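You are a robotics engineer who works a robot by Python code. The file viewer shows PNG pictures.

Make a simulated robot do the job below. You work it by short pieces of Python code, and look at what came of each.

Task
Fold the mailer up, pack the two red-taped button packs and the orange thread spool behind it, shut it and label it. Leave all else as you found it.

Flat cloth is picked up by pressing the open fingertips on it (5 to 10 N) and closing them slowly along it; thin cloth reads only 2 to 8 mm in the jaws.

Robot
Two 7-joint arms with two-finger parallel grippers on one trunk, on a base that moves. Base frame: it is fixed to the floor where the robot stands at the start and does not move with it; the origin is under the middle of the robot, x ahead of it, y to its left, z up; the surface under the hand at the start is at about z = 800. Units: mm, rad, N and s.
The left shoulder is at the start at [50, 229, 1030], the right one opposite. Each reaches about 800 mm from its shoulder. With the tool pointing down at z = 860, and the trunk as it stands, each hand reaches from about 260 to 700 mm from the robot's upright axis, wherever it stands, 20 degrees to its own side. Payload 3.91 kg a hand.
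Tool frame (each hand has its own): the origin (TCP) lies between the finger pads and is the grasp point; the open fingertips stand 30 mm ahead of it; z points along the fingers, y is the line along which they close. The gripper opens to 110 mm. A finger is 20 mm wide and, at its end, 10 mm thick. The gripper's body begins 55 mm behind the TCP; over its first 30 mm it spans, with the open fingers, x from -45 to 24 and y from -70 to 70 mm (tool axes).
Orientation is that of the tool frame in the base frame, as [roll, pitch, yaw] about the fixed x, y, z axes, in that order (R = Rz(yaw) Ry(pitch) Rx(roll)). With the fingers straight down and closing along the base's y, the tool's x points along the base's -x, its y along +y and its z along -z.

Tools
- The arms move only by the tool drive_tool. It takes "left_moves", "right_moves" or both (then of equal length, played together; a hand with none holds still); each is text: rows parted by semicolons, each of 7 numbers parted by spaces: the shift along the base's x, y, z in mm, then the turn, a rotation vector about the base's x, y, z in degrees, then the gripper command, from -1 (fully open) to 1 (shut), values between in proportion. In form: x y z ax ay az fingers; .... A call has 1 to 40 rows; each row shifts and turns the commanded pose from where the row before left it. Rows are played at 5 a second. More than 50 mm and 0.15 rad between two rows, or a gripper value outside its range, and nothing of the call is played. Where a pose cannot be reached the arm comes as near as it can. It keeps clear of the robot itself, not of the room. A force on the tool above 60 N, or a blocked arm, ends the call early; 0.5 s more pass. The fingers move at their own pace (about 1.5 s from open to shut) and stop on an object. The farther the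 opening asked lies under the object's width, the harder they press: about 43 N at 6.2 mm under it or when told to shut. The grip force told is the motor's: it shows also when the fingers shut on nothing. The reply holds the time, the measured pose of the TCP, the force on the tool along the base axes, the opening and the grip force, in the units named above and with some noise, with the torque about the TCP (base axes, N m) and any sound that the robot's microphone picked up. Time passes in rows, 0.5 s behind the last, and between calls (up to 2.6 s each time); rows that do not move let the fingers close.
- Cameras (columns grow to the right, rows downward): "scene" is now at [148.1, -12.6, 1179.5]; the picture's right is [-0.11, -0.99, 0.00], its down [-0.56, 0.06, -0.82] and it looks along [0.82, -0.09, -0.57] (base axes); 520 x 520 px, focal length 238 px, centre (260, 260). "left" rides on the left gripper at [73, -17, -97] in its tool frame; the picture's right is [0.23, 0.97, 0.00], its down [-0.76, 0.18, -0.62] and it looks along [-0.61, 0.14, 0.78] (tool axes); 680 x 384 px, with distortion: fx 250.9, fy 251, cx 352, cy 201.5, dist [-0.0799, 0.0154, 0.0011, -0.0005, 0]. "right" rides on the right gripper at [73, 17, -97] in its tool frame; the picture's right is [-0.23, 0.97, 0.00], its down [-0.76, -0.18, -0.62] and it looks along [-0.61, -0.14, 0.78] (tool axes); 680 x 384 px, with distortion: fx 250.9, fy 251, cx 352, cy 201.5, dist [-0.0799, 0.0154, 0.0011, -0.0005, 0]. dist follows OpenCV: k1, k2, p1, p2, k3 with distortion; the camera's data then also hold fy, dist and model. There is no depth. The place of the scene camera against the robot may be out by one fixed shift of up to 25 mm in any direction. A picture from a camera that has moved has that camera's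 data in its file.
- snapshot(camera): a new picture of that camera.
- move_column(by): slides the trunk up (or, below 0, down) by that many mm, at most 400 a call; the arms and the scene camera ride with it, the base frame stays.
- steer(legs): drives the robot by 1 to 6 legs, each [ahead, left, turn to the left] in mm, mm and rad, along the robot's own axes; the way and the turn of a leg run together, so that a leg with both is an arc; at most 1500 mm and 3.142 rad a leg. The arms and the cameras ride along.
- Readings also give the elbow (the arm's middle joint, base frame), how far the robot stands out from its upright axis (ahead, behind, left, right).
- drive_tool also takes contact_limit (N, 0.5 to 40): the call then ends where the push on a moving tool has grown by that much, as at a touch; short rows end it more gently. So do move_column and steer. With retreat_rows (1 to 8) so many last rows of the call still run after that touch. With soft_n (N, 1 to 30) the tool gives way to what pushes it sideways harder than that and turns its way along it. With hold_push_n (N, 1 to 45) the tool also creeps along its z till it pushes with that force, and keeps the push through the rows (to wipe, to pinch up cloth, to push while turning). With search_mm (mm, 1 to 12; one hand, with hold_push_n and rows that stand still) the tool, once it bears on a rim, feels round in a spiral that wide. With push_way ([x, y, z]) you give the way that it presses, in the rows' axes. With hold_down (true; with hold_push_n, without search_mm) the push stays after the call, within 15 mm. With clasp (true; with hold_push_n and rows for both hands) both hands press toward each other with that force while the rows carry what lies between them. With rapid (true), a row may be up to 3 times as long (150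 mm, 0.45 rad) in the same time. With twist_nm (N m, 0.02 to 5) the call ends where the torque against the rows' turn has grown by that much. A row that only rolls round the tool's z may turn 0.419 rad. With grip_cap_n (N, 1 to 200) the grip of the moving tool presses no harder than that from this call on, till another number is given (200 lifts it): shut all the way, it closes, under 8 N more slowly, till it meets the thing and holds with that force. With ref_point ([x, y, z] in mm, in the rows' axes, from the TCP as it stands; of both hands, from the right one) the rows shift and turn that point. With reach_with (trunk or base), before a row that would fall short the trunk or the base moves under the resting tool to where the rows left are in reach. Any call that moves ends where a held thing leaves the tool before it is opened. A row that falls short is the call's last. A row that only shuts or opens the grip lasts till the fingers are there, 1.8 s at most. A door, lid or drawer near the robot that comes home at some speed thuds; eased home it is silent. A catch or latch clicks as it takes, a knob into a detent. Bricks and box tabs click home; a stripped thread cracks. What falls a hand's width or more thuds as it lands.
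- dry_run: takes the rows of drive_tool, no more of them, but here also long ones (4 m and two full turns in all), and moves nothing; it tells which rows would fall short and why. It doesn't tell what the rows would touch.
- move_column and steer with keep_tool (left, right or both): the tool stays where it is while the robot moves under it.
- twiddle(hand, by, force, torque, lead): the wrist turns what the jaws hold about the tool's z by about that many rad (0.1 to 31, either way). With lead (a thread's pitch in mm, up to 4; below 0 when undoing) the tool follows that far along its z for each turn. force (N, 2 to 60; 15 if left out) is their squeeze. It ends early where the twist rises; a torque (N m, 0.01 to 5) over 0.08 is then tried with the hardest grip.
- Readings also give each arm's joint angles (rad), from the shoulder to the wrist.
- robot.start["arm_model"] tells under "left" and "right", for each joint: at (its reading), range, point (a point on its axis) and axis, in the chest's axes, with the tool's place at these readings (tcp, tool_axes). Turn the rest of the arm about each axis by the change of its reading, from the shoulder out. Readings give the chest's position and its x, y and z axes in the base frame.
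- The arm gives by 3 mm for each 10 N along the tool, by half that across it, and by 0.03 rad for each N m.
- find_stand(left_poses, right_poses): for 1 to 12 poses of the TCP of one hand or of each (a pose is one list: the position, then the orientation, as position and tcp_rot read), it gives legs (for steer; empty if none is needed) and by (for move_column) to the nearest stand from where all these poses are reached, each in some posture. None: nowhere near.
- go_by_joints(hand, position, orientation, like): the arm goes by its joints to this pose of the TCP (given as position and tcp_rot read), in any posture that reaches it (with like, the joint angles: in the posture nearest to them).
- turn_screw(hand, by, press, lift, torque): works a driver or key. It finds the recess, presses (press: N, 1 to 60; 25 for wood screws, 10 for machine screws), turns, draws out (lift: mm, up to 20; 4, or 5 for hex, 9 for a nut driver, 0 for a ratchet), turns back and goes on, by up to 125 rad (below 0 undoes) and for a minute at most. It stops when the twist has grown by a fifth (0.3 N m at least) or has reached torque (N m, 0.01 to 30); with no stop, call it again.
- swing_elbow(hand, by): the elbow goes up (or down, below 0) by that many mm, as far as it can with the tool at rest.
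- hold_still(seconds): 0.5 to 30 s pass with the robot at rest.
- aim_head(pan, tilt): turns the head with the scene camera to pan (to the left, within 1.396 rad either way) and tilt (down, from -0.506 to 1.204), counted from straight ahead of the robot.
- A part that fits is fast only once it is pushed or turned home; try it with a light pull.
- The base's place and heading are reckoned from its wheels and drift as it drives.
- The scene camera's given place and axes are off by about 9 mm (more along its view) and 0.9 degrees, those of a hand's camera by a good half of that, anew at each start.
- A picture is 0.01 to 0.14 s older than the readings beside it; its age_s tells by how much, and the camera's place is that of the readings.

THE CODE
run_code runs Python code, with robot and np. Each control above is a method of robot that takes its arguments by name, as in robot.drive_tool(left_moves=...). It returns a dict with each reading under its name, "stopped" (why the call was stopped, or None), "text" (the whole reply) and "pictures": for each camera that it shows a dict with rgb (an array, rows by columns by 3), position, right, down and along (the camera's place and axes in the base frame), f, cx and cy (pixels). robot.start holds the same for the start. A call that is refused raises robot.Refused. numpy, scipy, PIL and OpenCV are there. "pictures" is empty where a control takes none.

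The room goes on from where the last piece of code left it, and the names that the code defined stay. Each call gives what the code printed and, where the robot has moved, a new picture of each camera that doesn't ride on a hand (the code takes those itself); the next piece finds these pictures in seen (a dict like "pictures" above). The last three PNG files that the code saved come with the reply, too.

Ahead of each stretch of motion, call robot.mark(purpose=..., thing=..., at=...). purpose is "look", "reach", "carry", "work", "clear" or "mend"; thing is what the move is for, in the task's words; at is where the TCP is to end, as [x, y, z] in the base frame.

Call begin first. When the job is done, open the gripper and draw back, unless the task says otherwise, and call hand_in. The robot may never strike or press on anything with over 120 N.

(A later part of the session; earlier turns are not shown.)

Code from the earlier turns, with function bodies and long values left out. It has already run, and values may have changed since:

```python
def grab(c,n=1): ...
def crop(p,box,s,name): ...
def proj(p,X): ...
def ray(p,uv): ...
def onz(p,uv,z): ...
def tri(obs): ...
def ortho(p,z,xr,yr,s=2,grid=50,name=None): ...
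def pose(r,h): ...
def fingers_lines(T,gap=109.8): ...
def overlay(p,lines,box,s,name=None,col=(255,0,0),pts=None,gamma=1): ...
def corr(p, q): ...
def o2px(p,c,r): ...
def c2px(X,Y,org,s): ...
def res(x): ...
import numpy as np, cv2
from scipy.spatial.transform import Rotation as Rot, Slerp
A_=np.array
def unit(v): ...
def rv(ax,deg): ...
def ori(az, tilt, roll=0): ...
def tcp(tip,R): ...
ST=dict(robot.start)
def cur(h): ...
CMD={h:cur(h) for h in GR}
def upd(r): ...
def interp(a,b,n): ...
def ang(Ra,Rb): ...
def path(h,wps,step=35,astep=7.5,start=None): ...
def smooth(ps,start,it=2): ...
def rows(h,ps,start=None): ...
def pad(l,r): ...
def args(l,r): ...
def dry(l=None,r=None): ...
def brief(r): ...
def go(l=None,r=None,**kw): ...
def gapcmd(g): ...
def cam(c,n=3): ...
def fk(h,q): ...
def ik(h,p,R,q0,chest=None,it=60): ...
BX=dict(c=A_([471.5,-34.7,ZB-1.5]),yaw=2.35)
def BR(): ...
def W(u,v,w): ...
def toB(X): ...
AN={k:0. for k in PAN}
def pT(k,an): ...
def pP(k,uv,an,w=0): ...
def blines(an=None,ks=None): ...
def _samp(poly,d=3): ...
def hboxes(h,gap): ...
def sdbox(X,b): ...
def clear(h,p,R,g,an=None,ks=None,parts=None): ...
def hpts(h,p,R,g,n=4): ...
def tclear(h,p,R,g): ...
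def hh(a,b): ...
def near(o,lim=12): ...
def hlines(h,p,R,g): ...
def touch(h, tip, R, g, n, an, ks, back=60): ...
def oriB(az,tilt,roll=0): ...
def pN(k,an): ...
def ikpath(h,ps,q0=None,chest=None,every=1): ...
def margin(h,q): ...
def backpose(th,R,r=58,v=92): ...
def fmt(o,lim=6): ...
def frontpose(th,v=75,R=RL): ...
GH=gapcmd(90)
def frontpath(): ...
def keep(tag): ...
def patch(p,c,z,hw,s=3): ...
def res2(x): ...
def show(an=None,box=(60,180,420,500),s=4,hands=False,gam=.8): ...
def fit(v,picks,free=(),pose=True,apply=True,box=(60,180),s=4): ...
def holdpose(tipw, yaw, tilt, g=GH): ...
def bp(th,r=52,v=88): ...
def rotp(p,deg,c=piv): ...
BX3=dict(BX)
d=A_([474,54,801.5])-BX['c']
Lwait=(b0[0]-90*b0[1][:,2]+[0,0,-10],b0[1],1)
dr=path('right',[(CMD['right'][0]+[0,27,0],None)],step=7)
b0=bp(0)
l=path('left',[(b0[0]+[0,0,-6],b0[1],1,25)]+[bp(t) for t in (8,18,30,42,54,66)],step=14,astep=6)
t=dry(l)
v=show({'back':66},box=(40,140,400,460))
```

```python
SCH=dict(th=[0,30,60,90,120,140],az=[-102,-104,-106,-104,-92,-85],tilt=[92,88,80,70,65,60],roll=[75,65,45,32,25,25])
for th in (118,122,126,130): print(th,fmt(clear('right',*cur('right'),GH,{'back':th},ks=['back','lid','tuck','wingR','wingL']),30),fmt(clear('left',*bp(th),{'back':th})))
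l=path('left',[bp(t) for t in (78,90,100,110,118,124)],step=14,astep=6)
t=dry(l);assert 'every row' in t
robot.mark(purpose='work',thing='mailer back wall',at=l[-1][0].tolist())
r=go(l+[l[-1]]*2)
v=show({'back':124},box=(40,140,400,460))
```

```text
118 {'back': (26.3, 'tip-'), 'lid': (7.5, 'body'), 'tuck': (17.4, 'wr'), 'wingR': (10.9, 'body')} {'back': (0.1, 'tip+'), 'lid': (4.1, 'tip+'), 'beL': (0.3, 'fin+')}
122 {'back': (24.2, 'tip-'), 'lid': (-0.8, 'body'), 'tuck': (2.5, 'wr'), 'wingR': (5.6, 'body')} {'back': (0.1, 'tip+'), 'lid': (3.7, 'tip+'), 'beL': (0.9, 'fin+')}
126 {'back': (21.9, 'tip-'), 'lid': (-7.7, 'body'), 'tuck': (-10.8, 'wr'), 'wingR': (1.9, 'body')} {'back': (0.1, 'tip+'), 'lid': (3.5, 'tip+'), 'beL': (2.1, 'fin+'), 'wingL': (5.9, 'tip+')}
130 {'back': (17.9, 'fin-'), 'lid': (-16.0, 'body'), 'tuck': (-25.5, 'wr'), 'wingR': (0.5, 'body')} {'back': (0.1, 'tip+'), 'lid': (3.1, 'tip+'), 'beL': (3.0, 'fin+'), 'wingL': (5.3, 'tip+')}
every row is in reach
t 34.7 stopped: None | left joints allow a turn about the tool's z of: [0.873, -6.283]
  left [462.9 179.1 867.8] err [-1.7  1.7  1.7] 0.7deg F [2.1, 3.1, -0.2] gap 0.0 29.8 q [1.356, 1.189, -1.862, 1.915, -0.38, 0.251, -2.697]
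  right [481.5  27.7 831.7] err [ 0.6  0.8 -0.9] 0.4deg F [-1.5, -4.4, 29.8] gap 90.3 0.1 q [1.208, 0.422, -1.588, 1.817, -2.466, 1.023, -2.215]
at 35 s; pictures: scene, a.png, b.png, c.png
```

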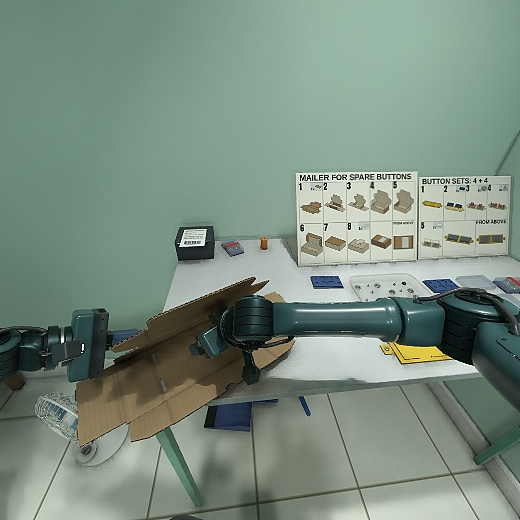

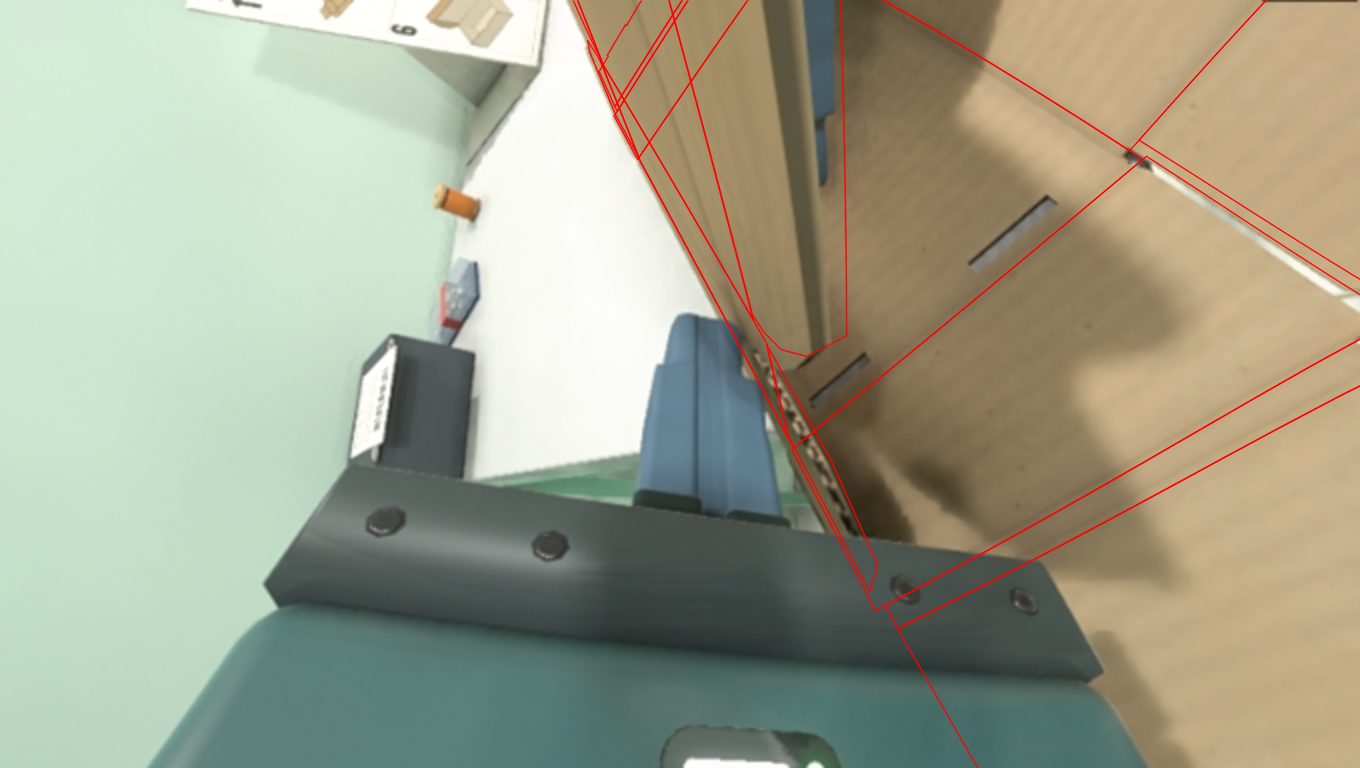

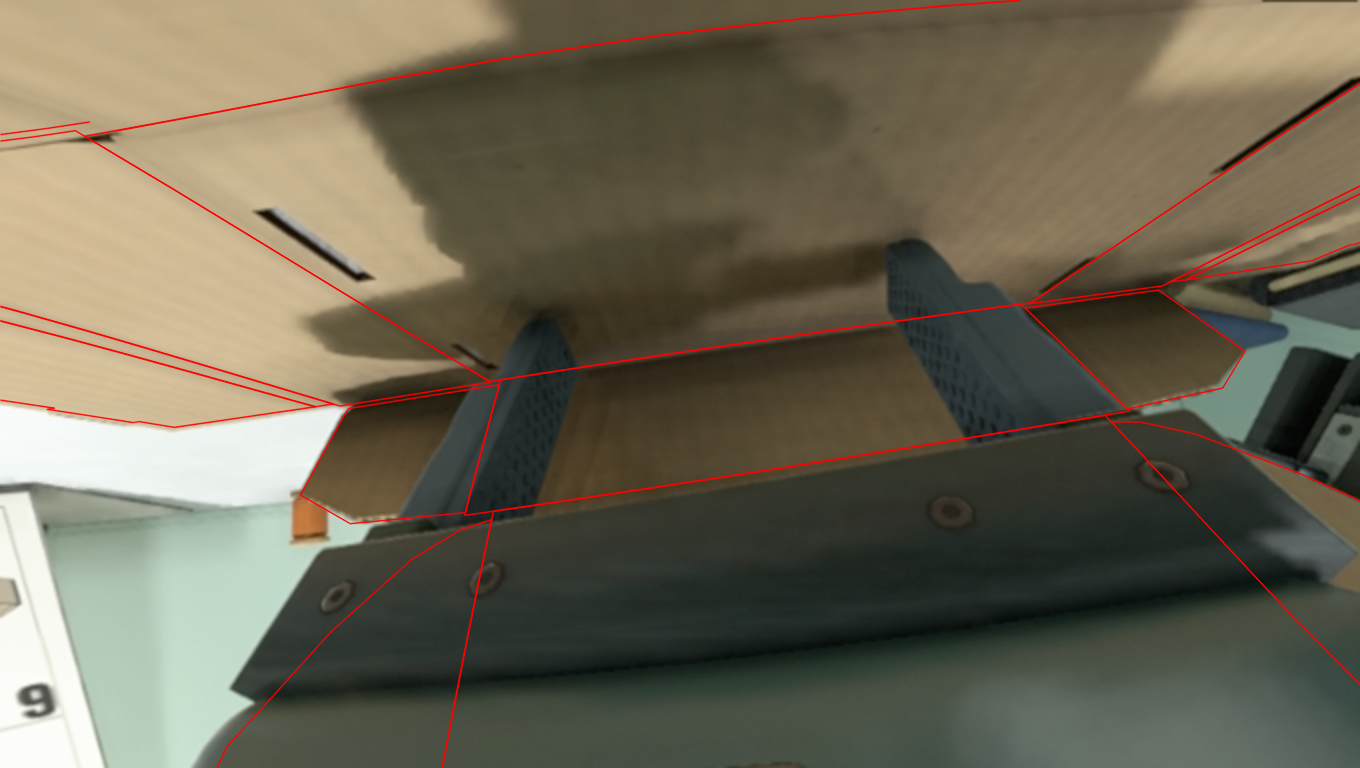

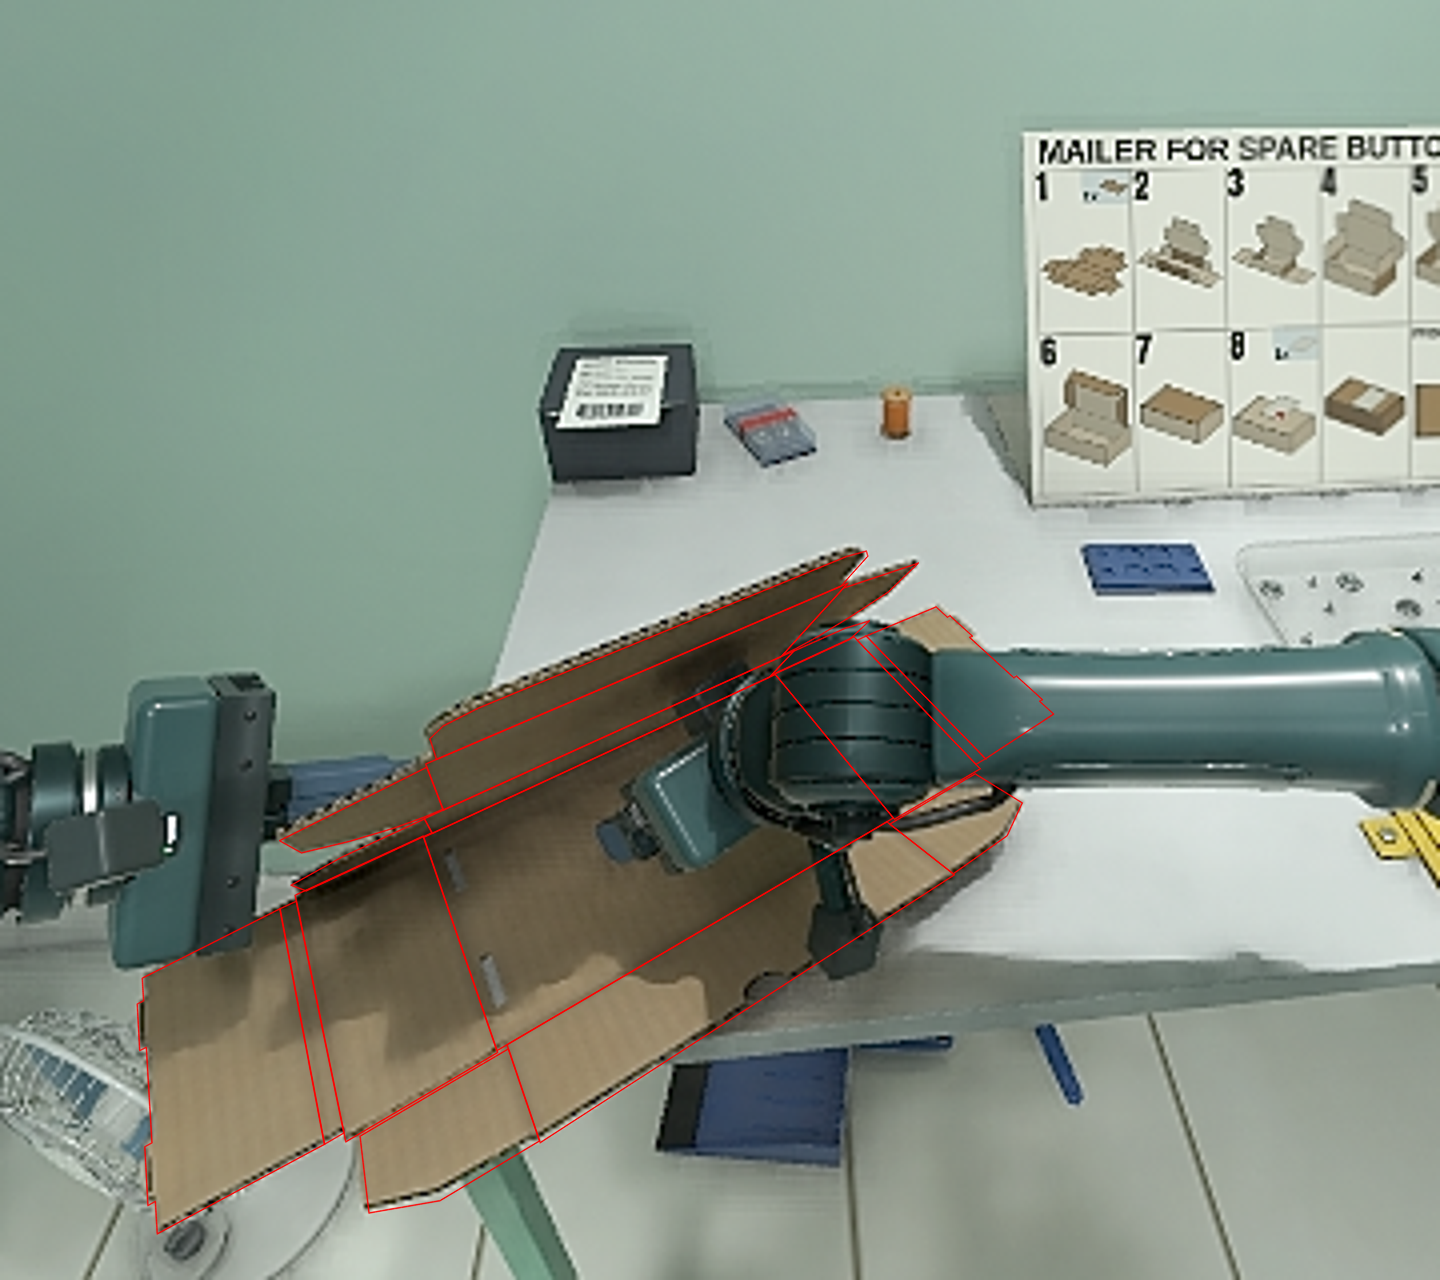

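```python
l=path('left',[bp(t) for t in (112,100,90,80)],step=14,astep=6)
robot.mark(purpose='clear',thing='mailer back wall',at=l[-1][0].tolist())
r=go(l+[l[-1]]*2)
v=show({'back':90},box=(40,140,400,460))
```

```text
t 36.6 stopped: None | left joints allow a turn about the tool's z of: [0.873, -6.109]
  left [501.7 203.2 858.4] err [-4.5  2.1 -0.5] 0.5deg F [0.5, 1.5, 0.7] gap 0.0 30.1 q [1.152, 1.037, -1.632, 1.464, -0.161, 0.803, -2.59]
  right [481.5  27.7 831.7] err [ 0.6  0.8 -0.9] 0.4deg F [-2.3, -3.8, 29.2] gap 90.3 0.1 q [1.204, 0.421, -1.592, 1.813, -2.471, 1.018, -2.215]
at 37 s; pictures: scene, a.png, b.png, c.png
```

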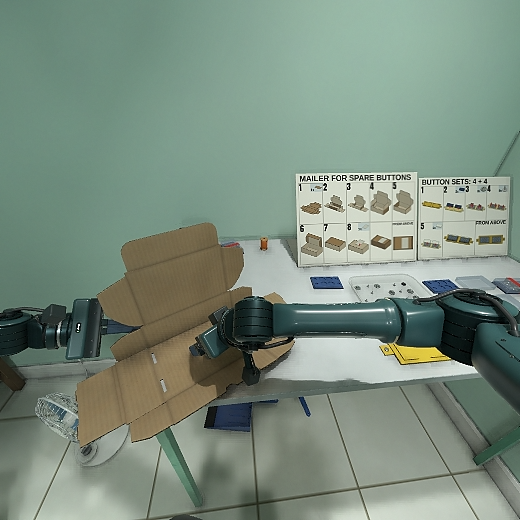

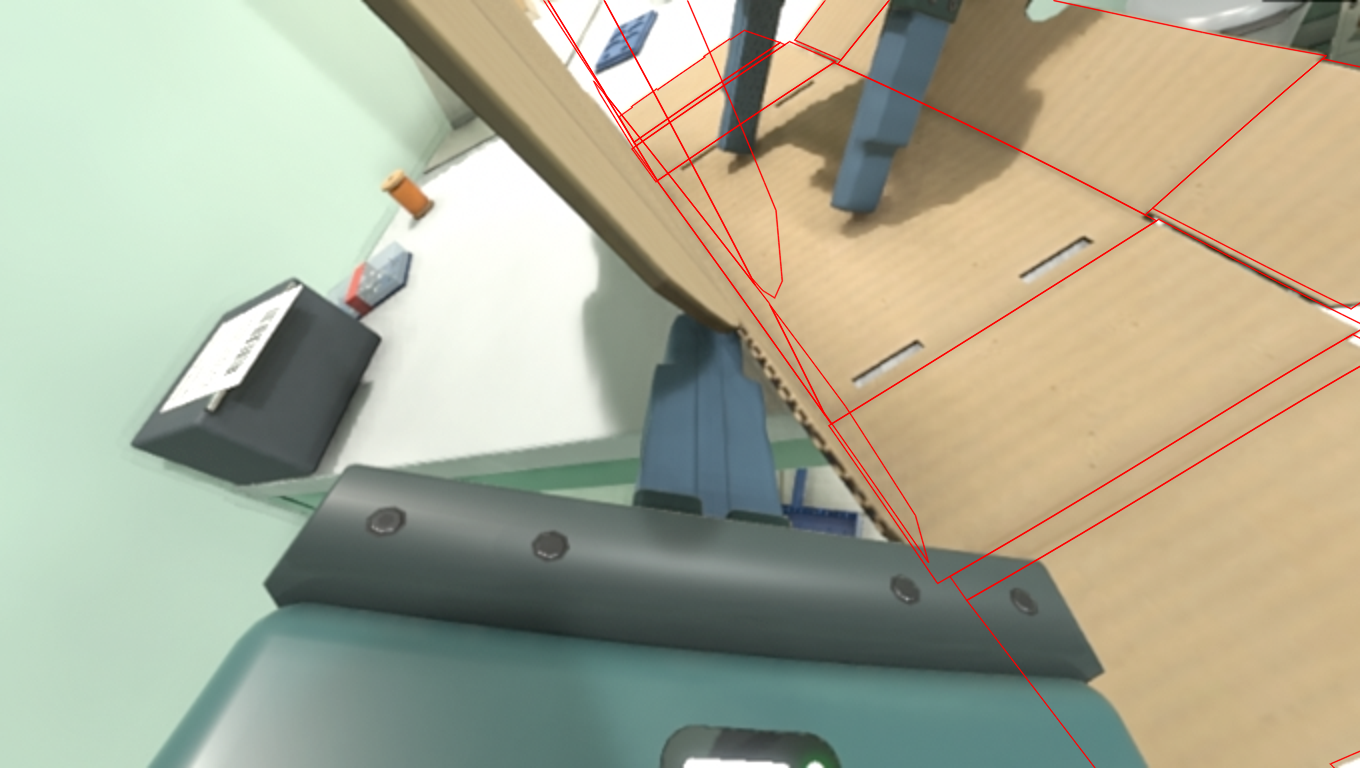

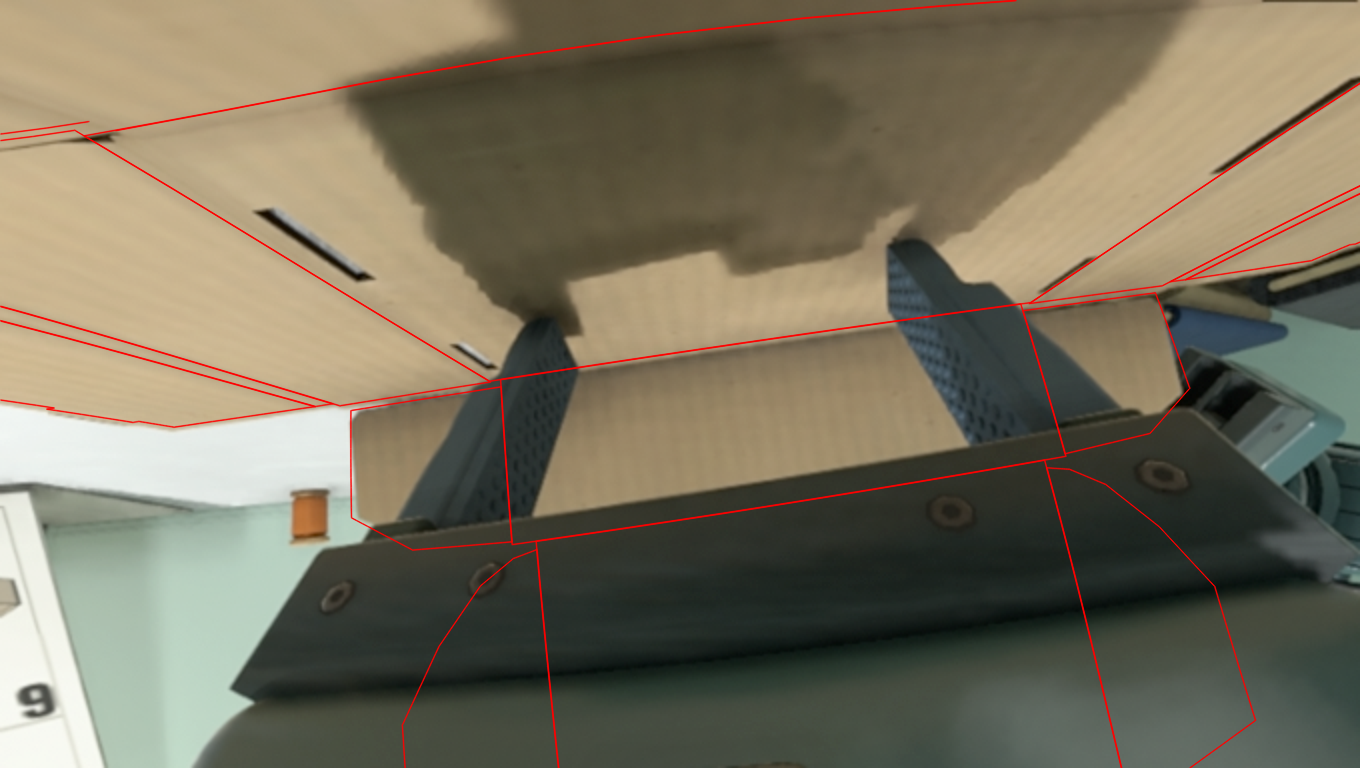

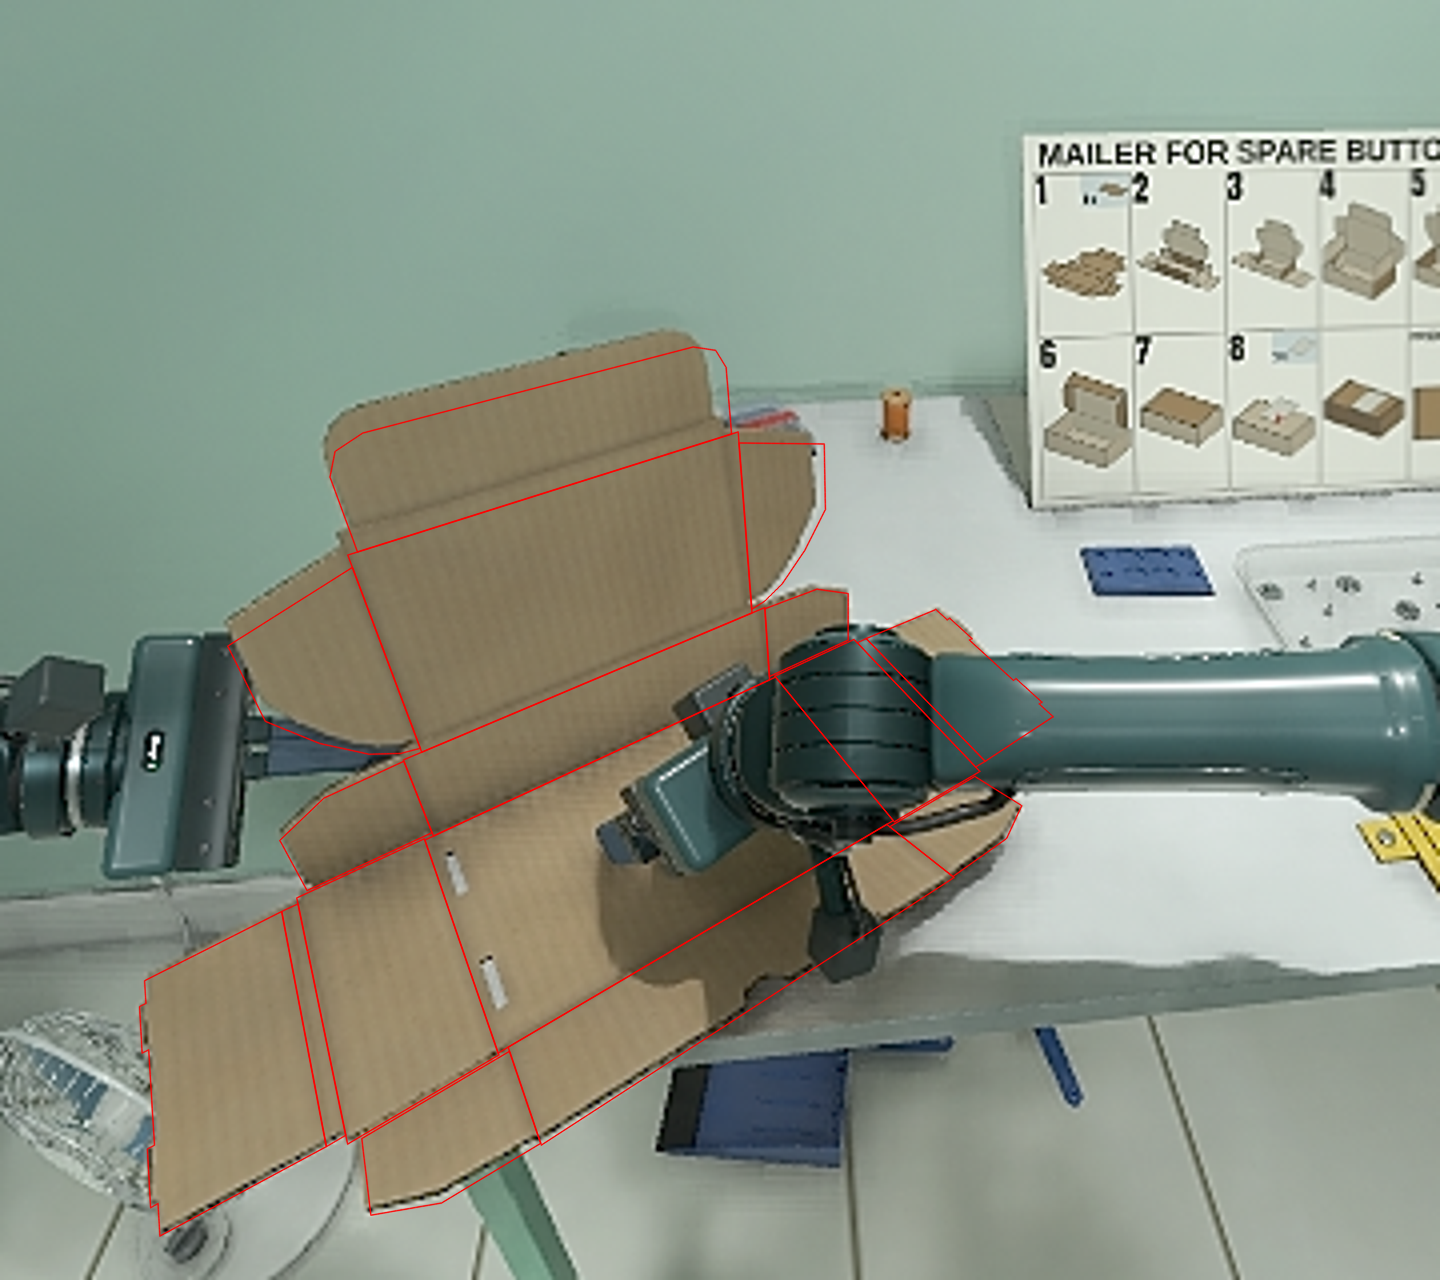

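```python
AN['back']=84
fit(v,[('S','base',(35,101.3),(456,873)),('S','base',(-35,101.3),(495,982)),('S','wingL',(233,150.4),(227,623)),('S','lid',(259.2,96.3),(340,533)),('S','wingR',(233,-150.4),(811,432)),('L','wingL',(186.5,150.4),(657,286)),('L','base',(35,101.3),(888,364)),('L','base',(-35,101.3),(1056,259))],free=['back','lid'],box=(40,140),apply=False)
r=upd(robot.hold_still(seconds=1.5));brief(r);print(A_(r['left_ft_force'])@BR(),r['left_ft_torque'])
for th in (80,82,84,86): print(th,fmt(clear('left',*cur('left'),1,{'back':th})))
crop(grab('left',3),(300,130,460,290),8,'a.png')
```

```text
fit [476.623  52.863  27.819  79.324   6.812] res [-0.1 -1.2 -0.9 -1.   0.1 -1.3  1.  -0.7  0.1  0.5  1.   0.9 -0.2 -1.3  0.1 -0.3]
t 38.1 stopped: None | 
  left [501.7 203.3 858.4] err [-4.5  2.2 -0.5] 0.6deg F [1.1, 1.0, 0.8] gap 0.0 30.1 q [1.154, 1.037, -1.632, 1.466, -0.162, 0.801, -2.59]
  right [481.5  27.7 831.7] err [ 0.6  0.8 -0.9] 0.4deg F [-1.2, -4.8, 28.5] gap 90.3 0.0 q [1.204, 0.421, -1.592, 1.813, -2.471, 1.018, -2.215]
[1.445 0.349 0.8  ] [-0.02, -0.03, 0.01]
80 {'back': (-2.3, 'tip+'), 'lid': (5.0, 'tip+'), 'beL': (-1.4, 'fin+')}
82 {'back': (-0.9, 'tip+'), 'beL': (-0.4, 'fin+')}
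84 {'back': (0.8, 'tip+'), 'beL': (1.5, 'fin+')}
86 {'back': (2.5, 'tip+'), 'beL': (3.4, 'fin+')}
at 38 s; pictures: scene, a.png
```

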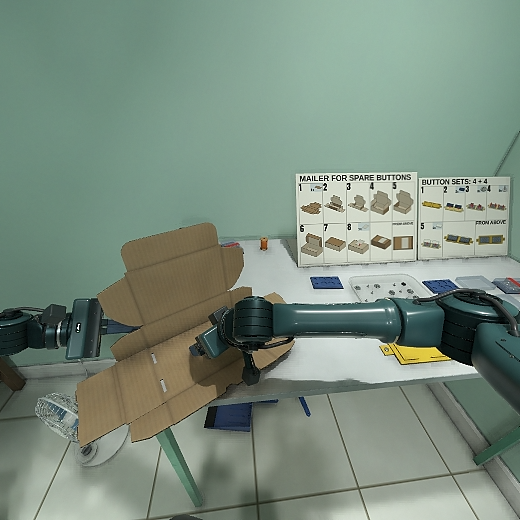

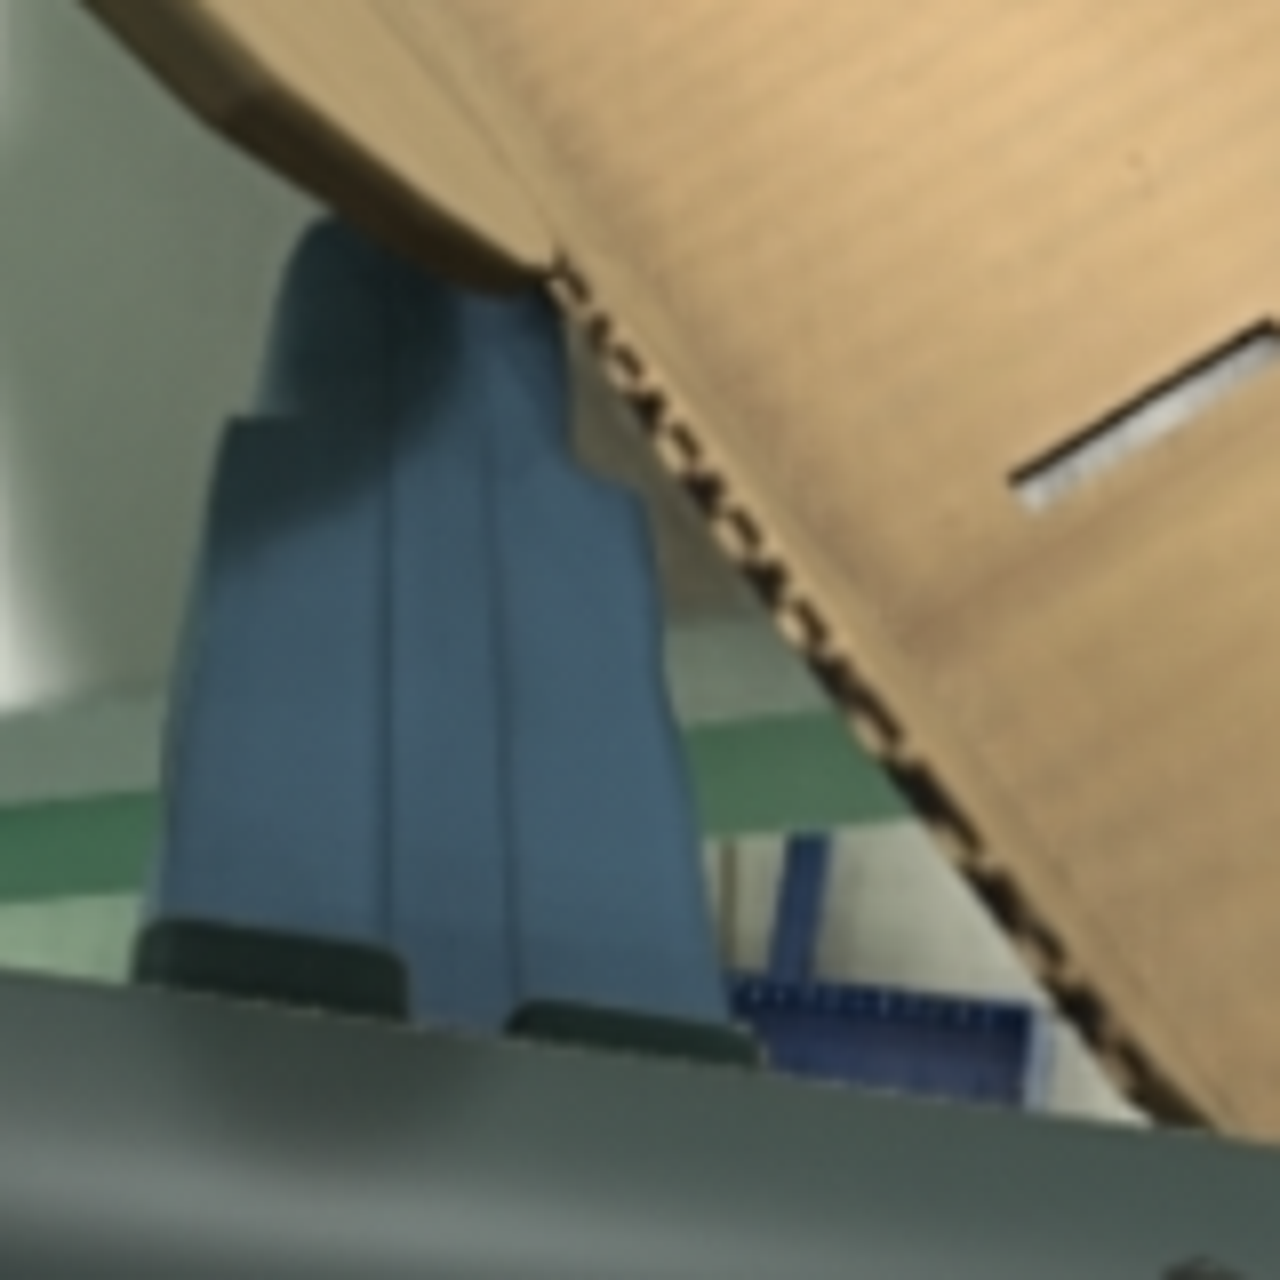

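```python
l=path('left',[bp(t) for t in (68,56)],step=14,astep=6)
robot.mark(purpose='clear',thing='mailer back wall',at=l[-1][0].tolist())
r=go(l+[l[-1]]*2);print(A_(r['left_ft_force'])@BR())
for th in (56,60,64): print(th,fmt(clear('left',*cur('left'),1,{'back':th})))
v=show({'back':66},box=(40,140,400,460))
```

```text
t 40.0 stopped: None | left joints allow a turn about the tool's z of: [0.698, -5.934]
  left [520.  212.7 839.7] err [-1.8  2.2 -1.6] 0.6deg F [-0.1, -0.4, 0.4] gap 0.0 30.3 q [1.087, 0.93, -1.634, 1.232, 0.026, 0.991, -2.555]
  right [481.5  27.8 831.7] err [ 0.6  0.9 -0.9] 0.4deg F [-1.8, -4.0, 28.0] gap 90.3 0.1 q [1.208, 0.421, -1.59, 1.817, -2.466, 1.021, -2.215]
[-0.28  -0.303  0.4  ]
56 {'back': (0.5, 'tip+'), 'beL': (0.8, 'fin+')}
60 {'back': (3.7, 'tip+'), 'beL': (3.9, 'fin+')}
64 {}
at 40 s; pictures: scene, a.png, b.png, c.png
```

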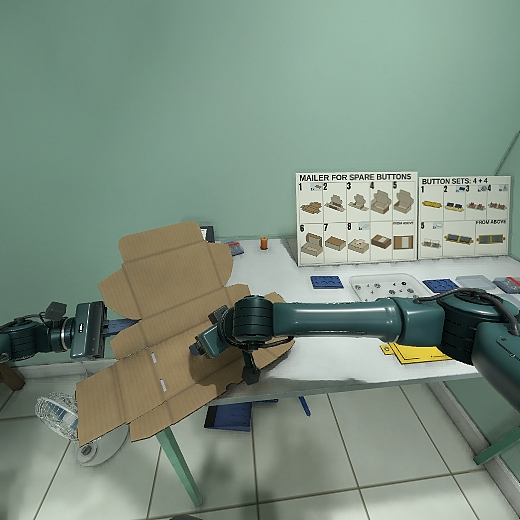

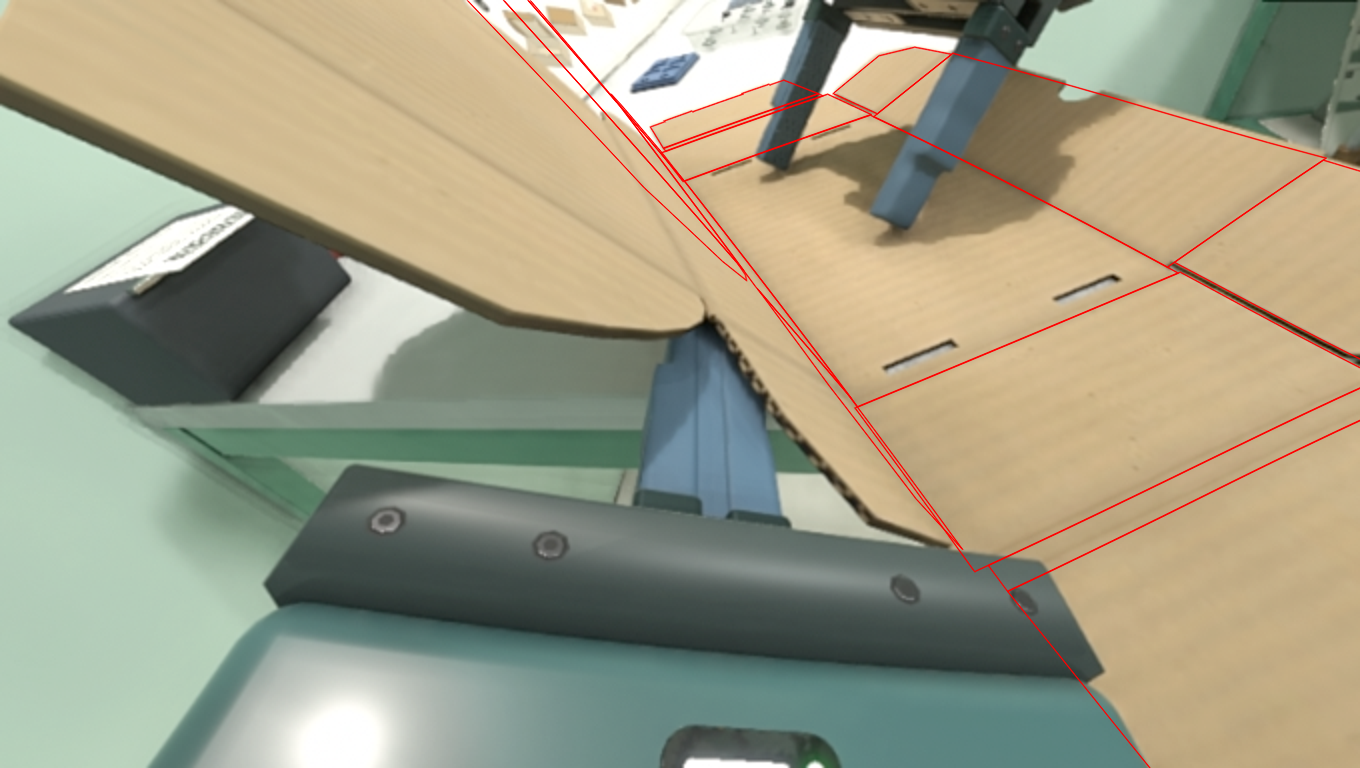

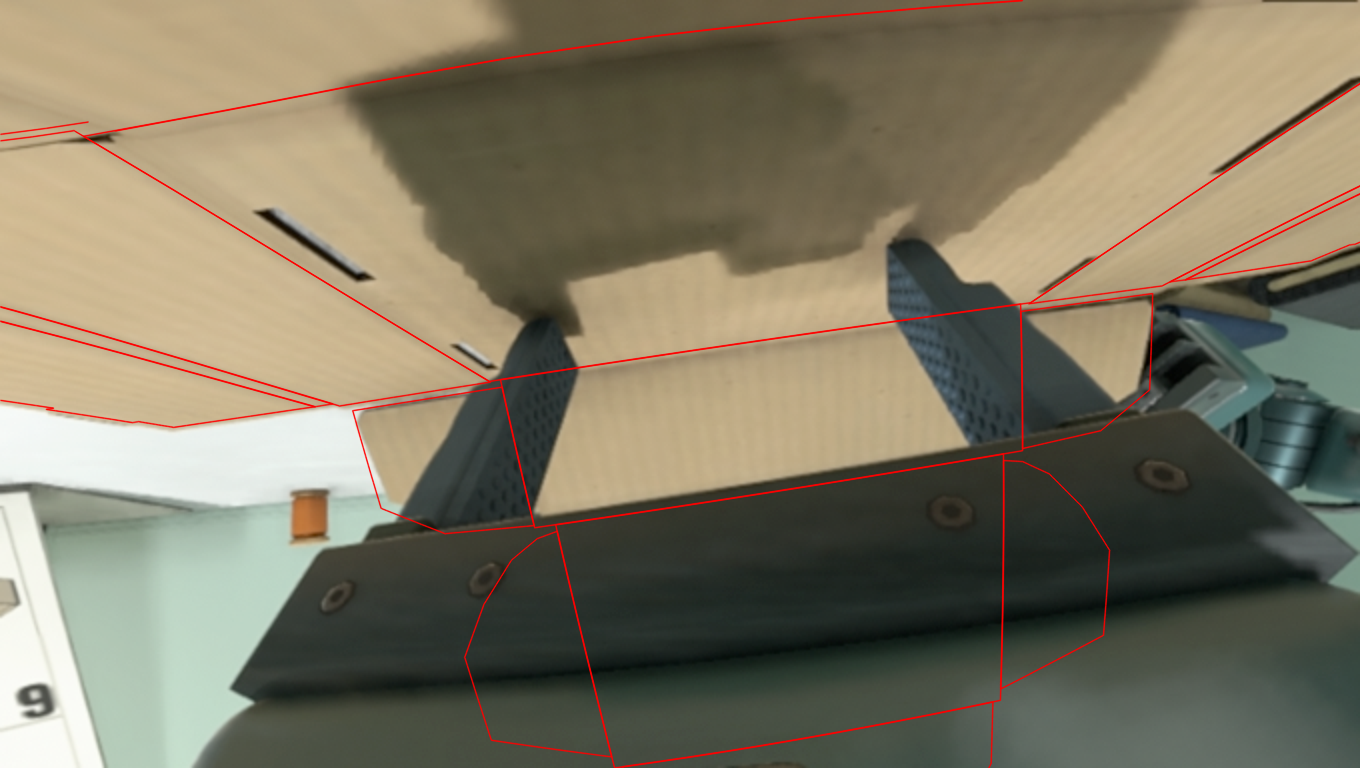

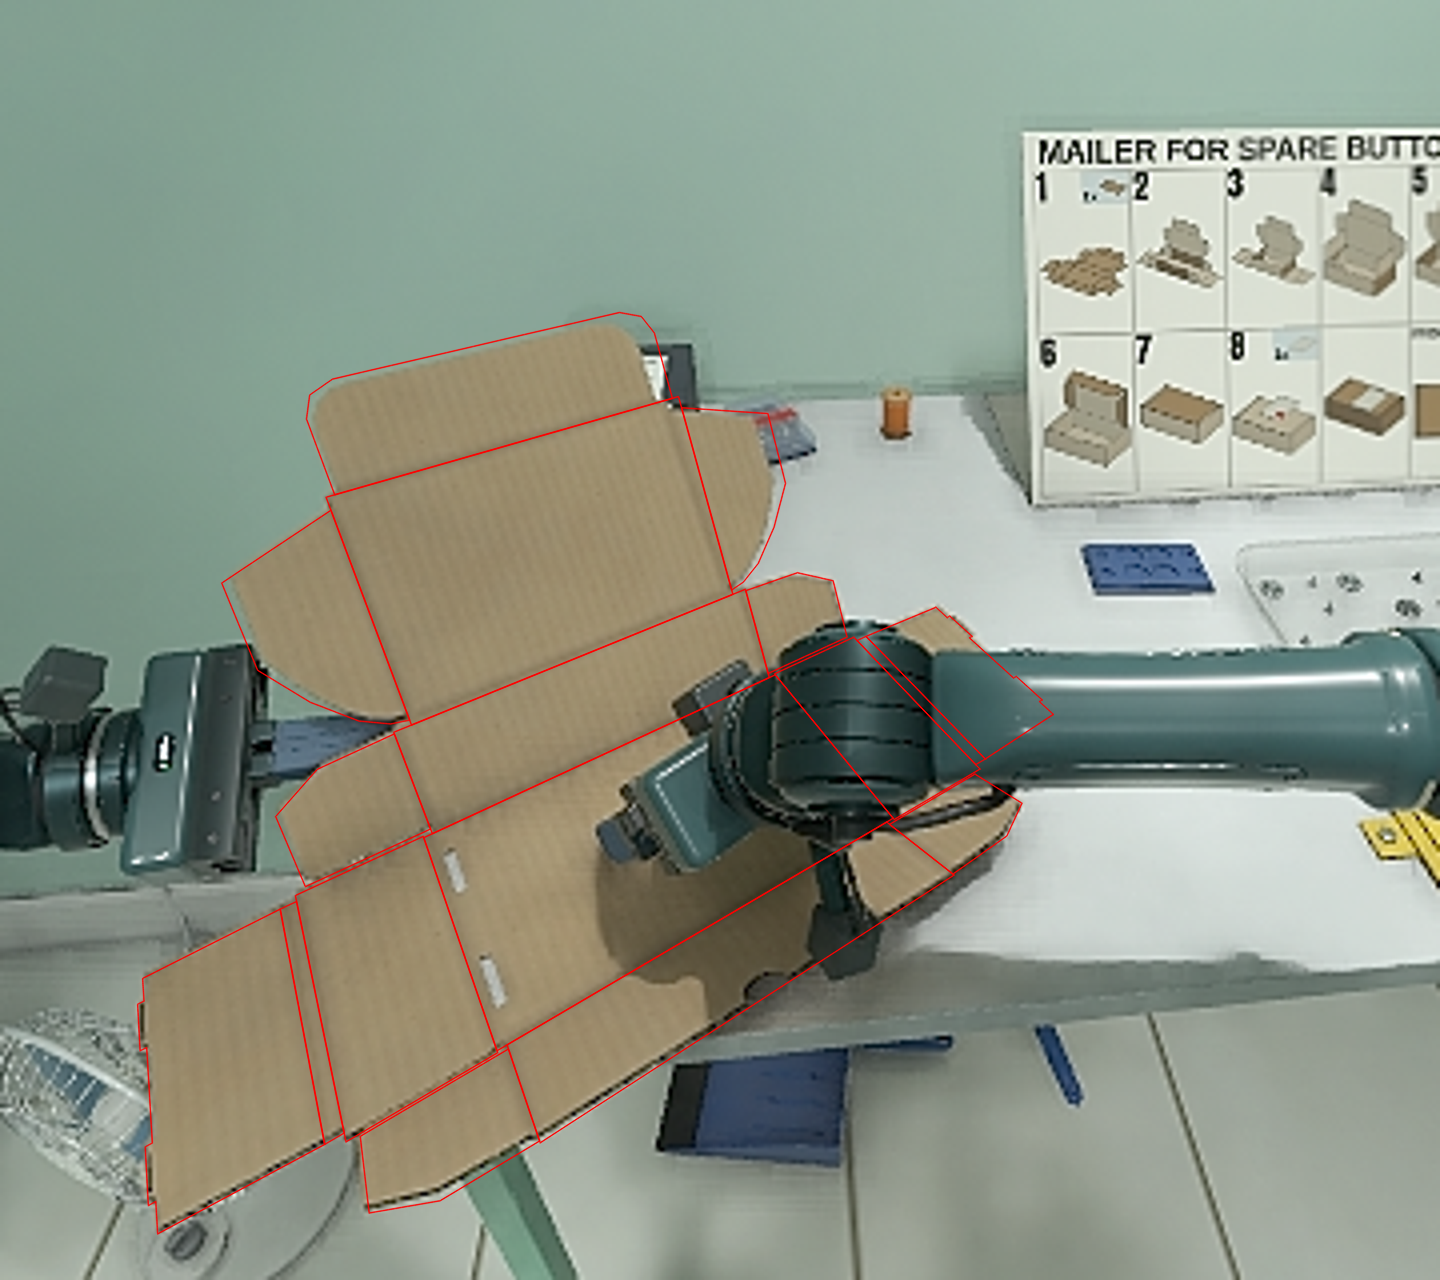

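```python
BX.update(c=A_([476.2,52.7,801.5]),yaw=28.3);AN['back']=56
def holdat(u,v,az,tilt,roll,g,dz=0):
    R=oriB(az,tilt,roll);p=tcp(W(u,v,0),R)
    pts=A_([[sx*9.5,sy*((1-g)*27.5+d),30] for sx in(1,-1) for sy in(1,-1) for d in(0,9)])@R.T+p
    return (p+[0,0,803-pts[:,2].min()+dz],R,g)
G2=gapcmd(80)
RH2=holdat(0,-198,90,34,-90,G2)
CMD['right']=cur('right');s=Slerp([0,1],Rot.from_matrix([CMD['right'][1],RH2[1]]))
rr=path('right',[(CMD['right'][0]+[2,-8,22],s(.08).as_matrix()),((CMD['right'][0]+RH2[0])/2+[0,0,42],s(.55).as_matrix(),G2),(RH2[0]+[0,0,20],s(.97).as_matrix()),(RH2[0]+[0,0,4],RH2[1])],step=22,astep=7.5);rr=smooth(rr,CMD['right'][0],1)
print(len(rr),[min((x[0],k) for k,x in clear('right',*p).items()) for p in rr]);dry(r=rr)
print(ik('right',*RH2[:2],ST['right_joint angles']))
SCH=dict(th=[56,90,120,150,175],az=[-106,-104,-92,-88,-88],tilt=[81,70,62,52,45],roll=[48,40,45,60,70])
for th in (56,70,90,110,130,150,165,174):
    p=bp(th,r=50,v=86);print(th,np.round(toB(p[0]+30*p[1][:,2])),fmt(clear('left',*p,{'back':th}),8),fmt(clear('right',*RH2,{'back':th},ks=['back','beR','lid','tuck','wingR']),40),np.round(toB(pP('tuck',[(315,0)],{**AN,'back':th})[0])))
l=path('left',[bp(t,r=50,v=86) for t in (70,85,100,115,130,145,158,168,174)],step=14,astep=6);dry(l)
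```

```text
18 [(np.float64(7.6), 'base'), (np.float64(13.9), 'base'), (np.float64(15.4), 'base'), (np.float64(15.4), 'base'), (np.float64(15.9), 'base'), (np.float64(17.2), 'sideR'), (np.float64(19.0), 'sideR'), (np.float64(21.4), 'sideR'), (np.float64(24.5), 'sideR'), (np.float64(26.3), 'sideR'), (np.float64(24.6), 'sideR'), (np.float64(22.0), 'sideR'), (np.float64(20.0), 'inR'), (np.float64(18.6), 'inR'), (np.float64(17.9), 'inR'), (np.float64(17.7), 'inR'), (np.float64(14.7), 'inR'), (np.float64(3.9), 'inR')]
every row is in reach
(array([ 1.264,  0.295, -1.236,  0.629, -1.355,  1.595, -1.784]), np.float64(0.02303711548993051), np.float64(0.0019553188253814283), array([ 338.532, -300.901, 1027.195]))
56 [107.  86.  34.] {'back': (0.0, 'tip+'), 'lid': (7.0, 'tip-'), 'beL': (0.2, 'fin+')} {'beR': (29.5, 'tip+')} [206.  -0. 206.]
70 [98. 86. 42.] {'back': (0.1, 'tip+'), 'lid': (7.2, 'tip+'), 'beL': (0.1, 'fin+')} {'beR': (28.9, 'tip+')} [152.   0. 233.]
90 [81. 86. 50.] {'back': (0.0, 'tip+'), 'lid': (5.9, 'tip+'), 'beL': (0.3, 'fin+')} {'beR': (26.9, 'tip+'), 'wingR': (33.3, 'cam')} [ 67.  -0. 248.]
110 [63. 86. 52.] {'back': (0.1, 'tip+'), 'lid': (3.2, 'tip+'), 'beL': (0.9, 'fin+'), 'wingL': (5.2, 'fin+')} {'beR': (24.1, 'tip+'), 'wingR': (21.9, 'cam')} [-18.  -0. 233.]
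130 [43. 86. 46.] {'back': (-0.0, 'tip+'), 'lid': (1.2, 'tip+'), 'beL': (3.3, 'fin+'), 'wingL': (2.7, 'fin+')} {'beR': (21.9, 'tip+')} [-93.   0. 190.]
150 [29. 86. 36.] {'back': (0.1, 'tip+'), 'lid': (5.2, 'tip+'), 'beL': (5.3, 'tip+')} {'beR': (21.4, 'tip+')} [-148.   -0.  124.]
165 [21. 86. 24.] {'back': (0.1, 'tip+'), 'lid': (5.9, 'tip+'), 'beL': (5.7, 'tip+')} {'beR': (21.9, 'tip+')} [-173.   -0.   64.]
174 [18. 86. 16.] {'base': (5.4, 'tip+'), 'back': (0.1, 'tip+'), 'lid': (5.6, 'tip+'), 'beL': (6.5, 'tip+')} {'beR': (23.3, 'tip+'), 'wingR': (37.8, 'tip-')} [-180.   -0.   26.]
every row is in reach
at 40 s; pictures: scene
```

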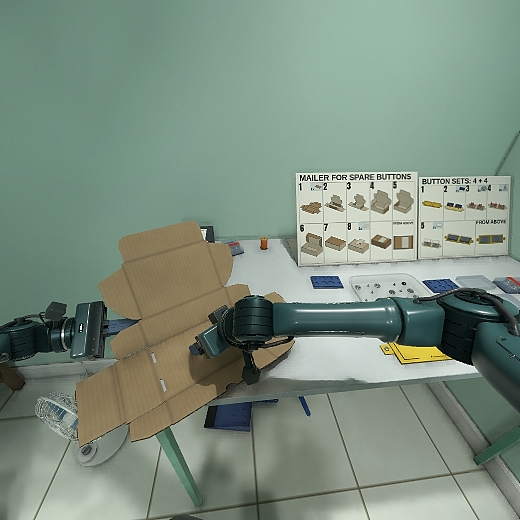

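```python
rr=path('right',[(CMD['right'][0]+[2,-8,26],s(.08).as_matrix()),((CMD['right'][0]+RH2[0])/2+[0,0,44],s(.55).as_matrix(),G2),(RH2[0]+[0,0,17],RH2[1])],step=22,astep=7.5);rr=smooth(rr,CMD['right'][0],1)
robot.mark(purpose='reach',thing='mailer',at=RH2[0].tolist())
r=go(r=rr)
CMD['right']=cur('right')
r=go(r=path('right',[(RH2[0]+[0,0,1.5],RH2[1])],step=6)+[(RH2[0]+[0,0,1.5],RH2[1],G2)]*4,hold_push_n=30,push_way=[0,0,-1],hold_down=True) if False else None
print(cur('right')[0]-RH2[0])
```

```text
t 44.0 stopped: None | right joints allow a turn about the tool's z of: [4.712, -1.222]
  left [521.4 213.2 837.5] err [-0.4  2.7 -3.8] 0.5deg F [0.5, -0.5, -0.1] gap 0.0 30.1 q [1.087, 0.93, -1.634, 1.234, 0.026, 0.991, -2.555]
  right [ 577.6 -137.3  835.4] err [ -0.4  -0.9 -14.8] 2.2deg F [0.4, -0.4, -0.4] gap 80.4 0.1 q [1.248, 0.295, -1.185, 0.62, -1.365, 1.618, -1.796]
[-0.423 -0.895  2.217]
at 44 s; pictures: scene
```

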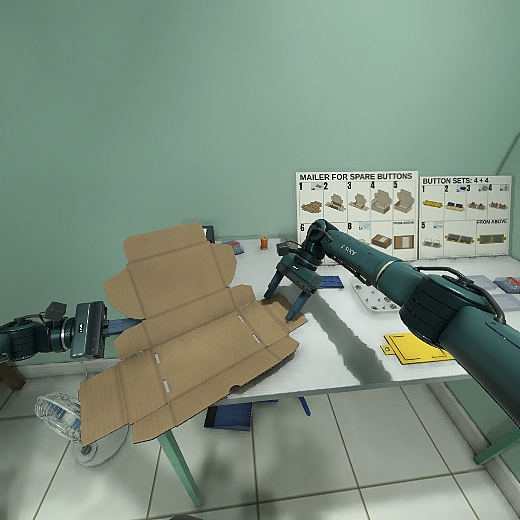

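```python
r=go(r=[(RH2[0]+[0,0,0],RH2[1],G2)]*6,hold_push_n=30,push_way=[0,0,-1],hold_down=True);print(ST['right_ft_torque'])
RH2cmd=RH2
v=show(box=(40,140,400,460))
```

```text
t 45.3 stopped: None | right joints allow a turn about the tool's z of: [4.712, -1.222]
  left [519.  213.2 839.3] err [-2.8  2.7 -2. ] 0.7deg F [-0.5, 0.9, -0.6] gap 0.0 29.8 q [1.086, 0.929, -1.634, 1.23, 0.028, 0.993, -2.557]
  right [ 577.3 -136.9  832.6] err [-0.7 -0.5 -0.6] 0.6deg F [-5.4, -2.2, 30.7] gap 80.4 0.0 q [1.251, 0.281, -1.199, 0.604, -1.382, 1.611, -1.799]
[0.1, 0.41, 0.04]
at 45 s; pictures: scene, a.png, b.png, c.png
```

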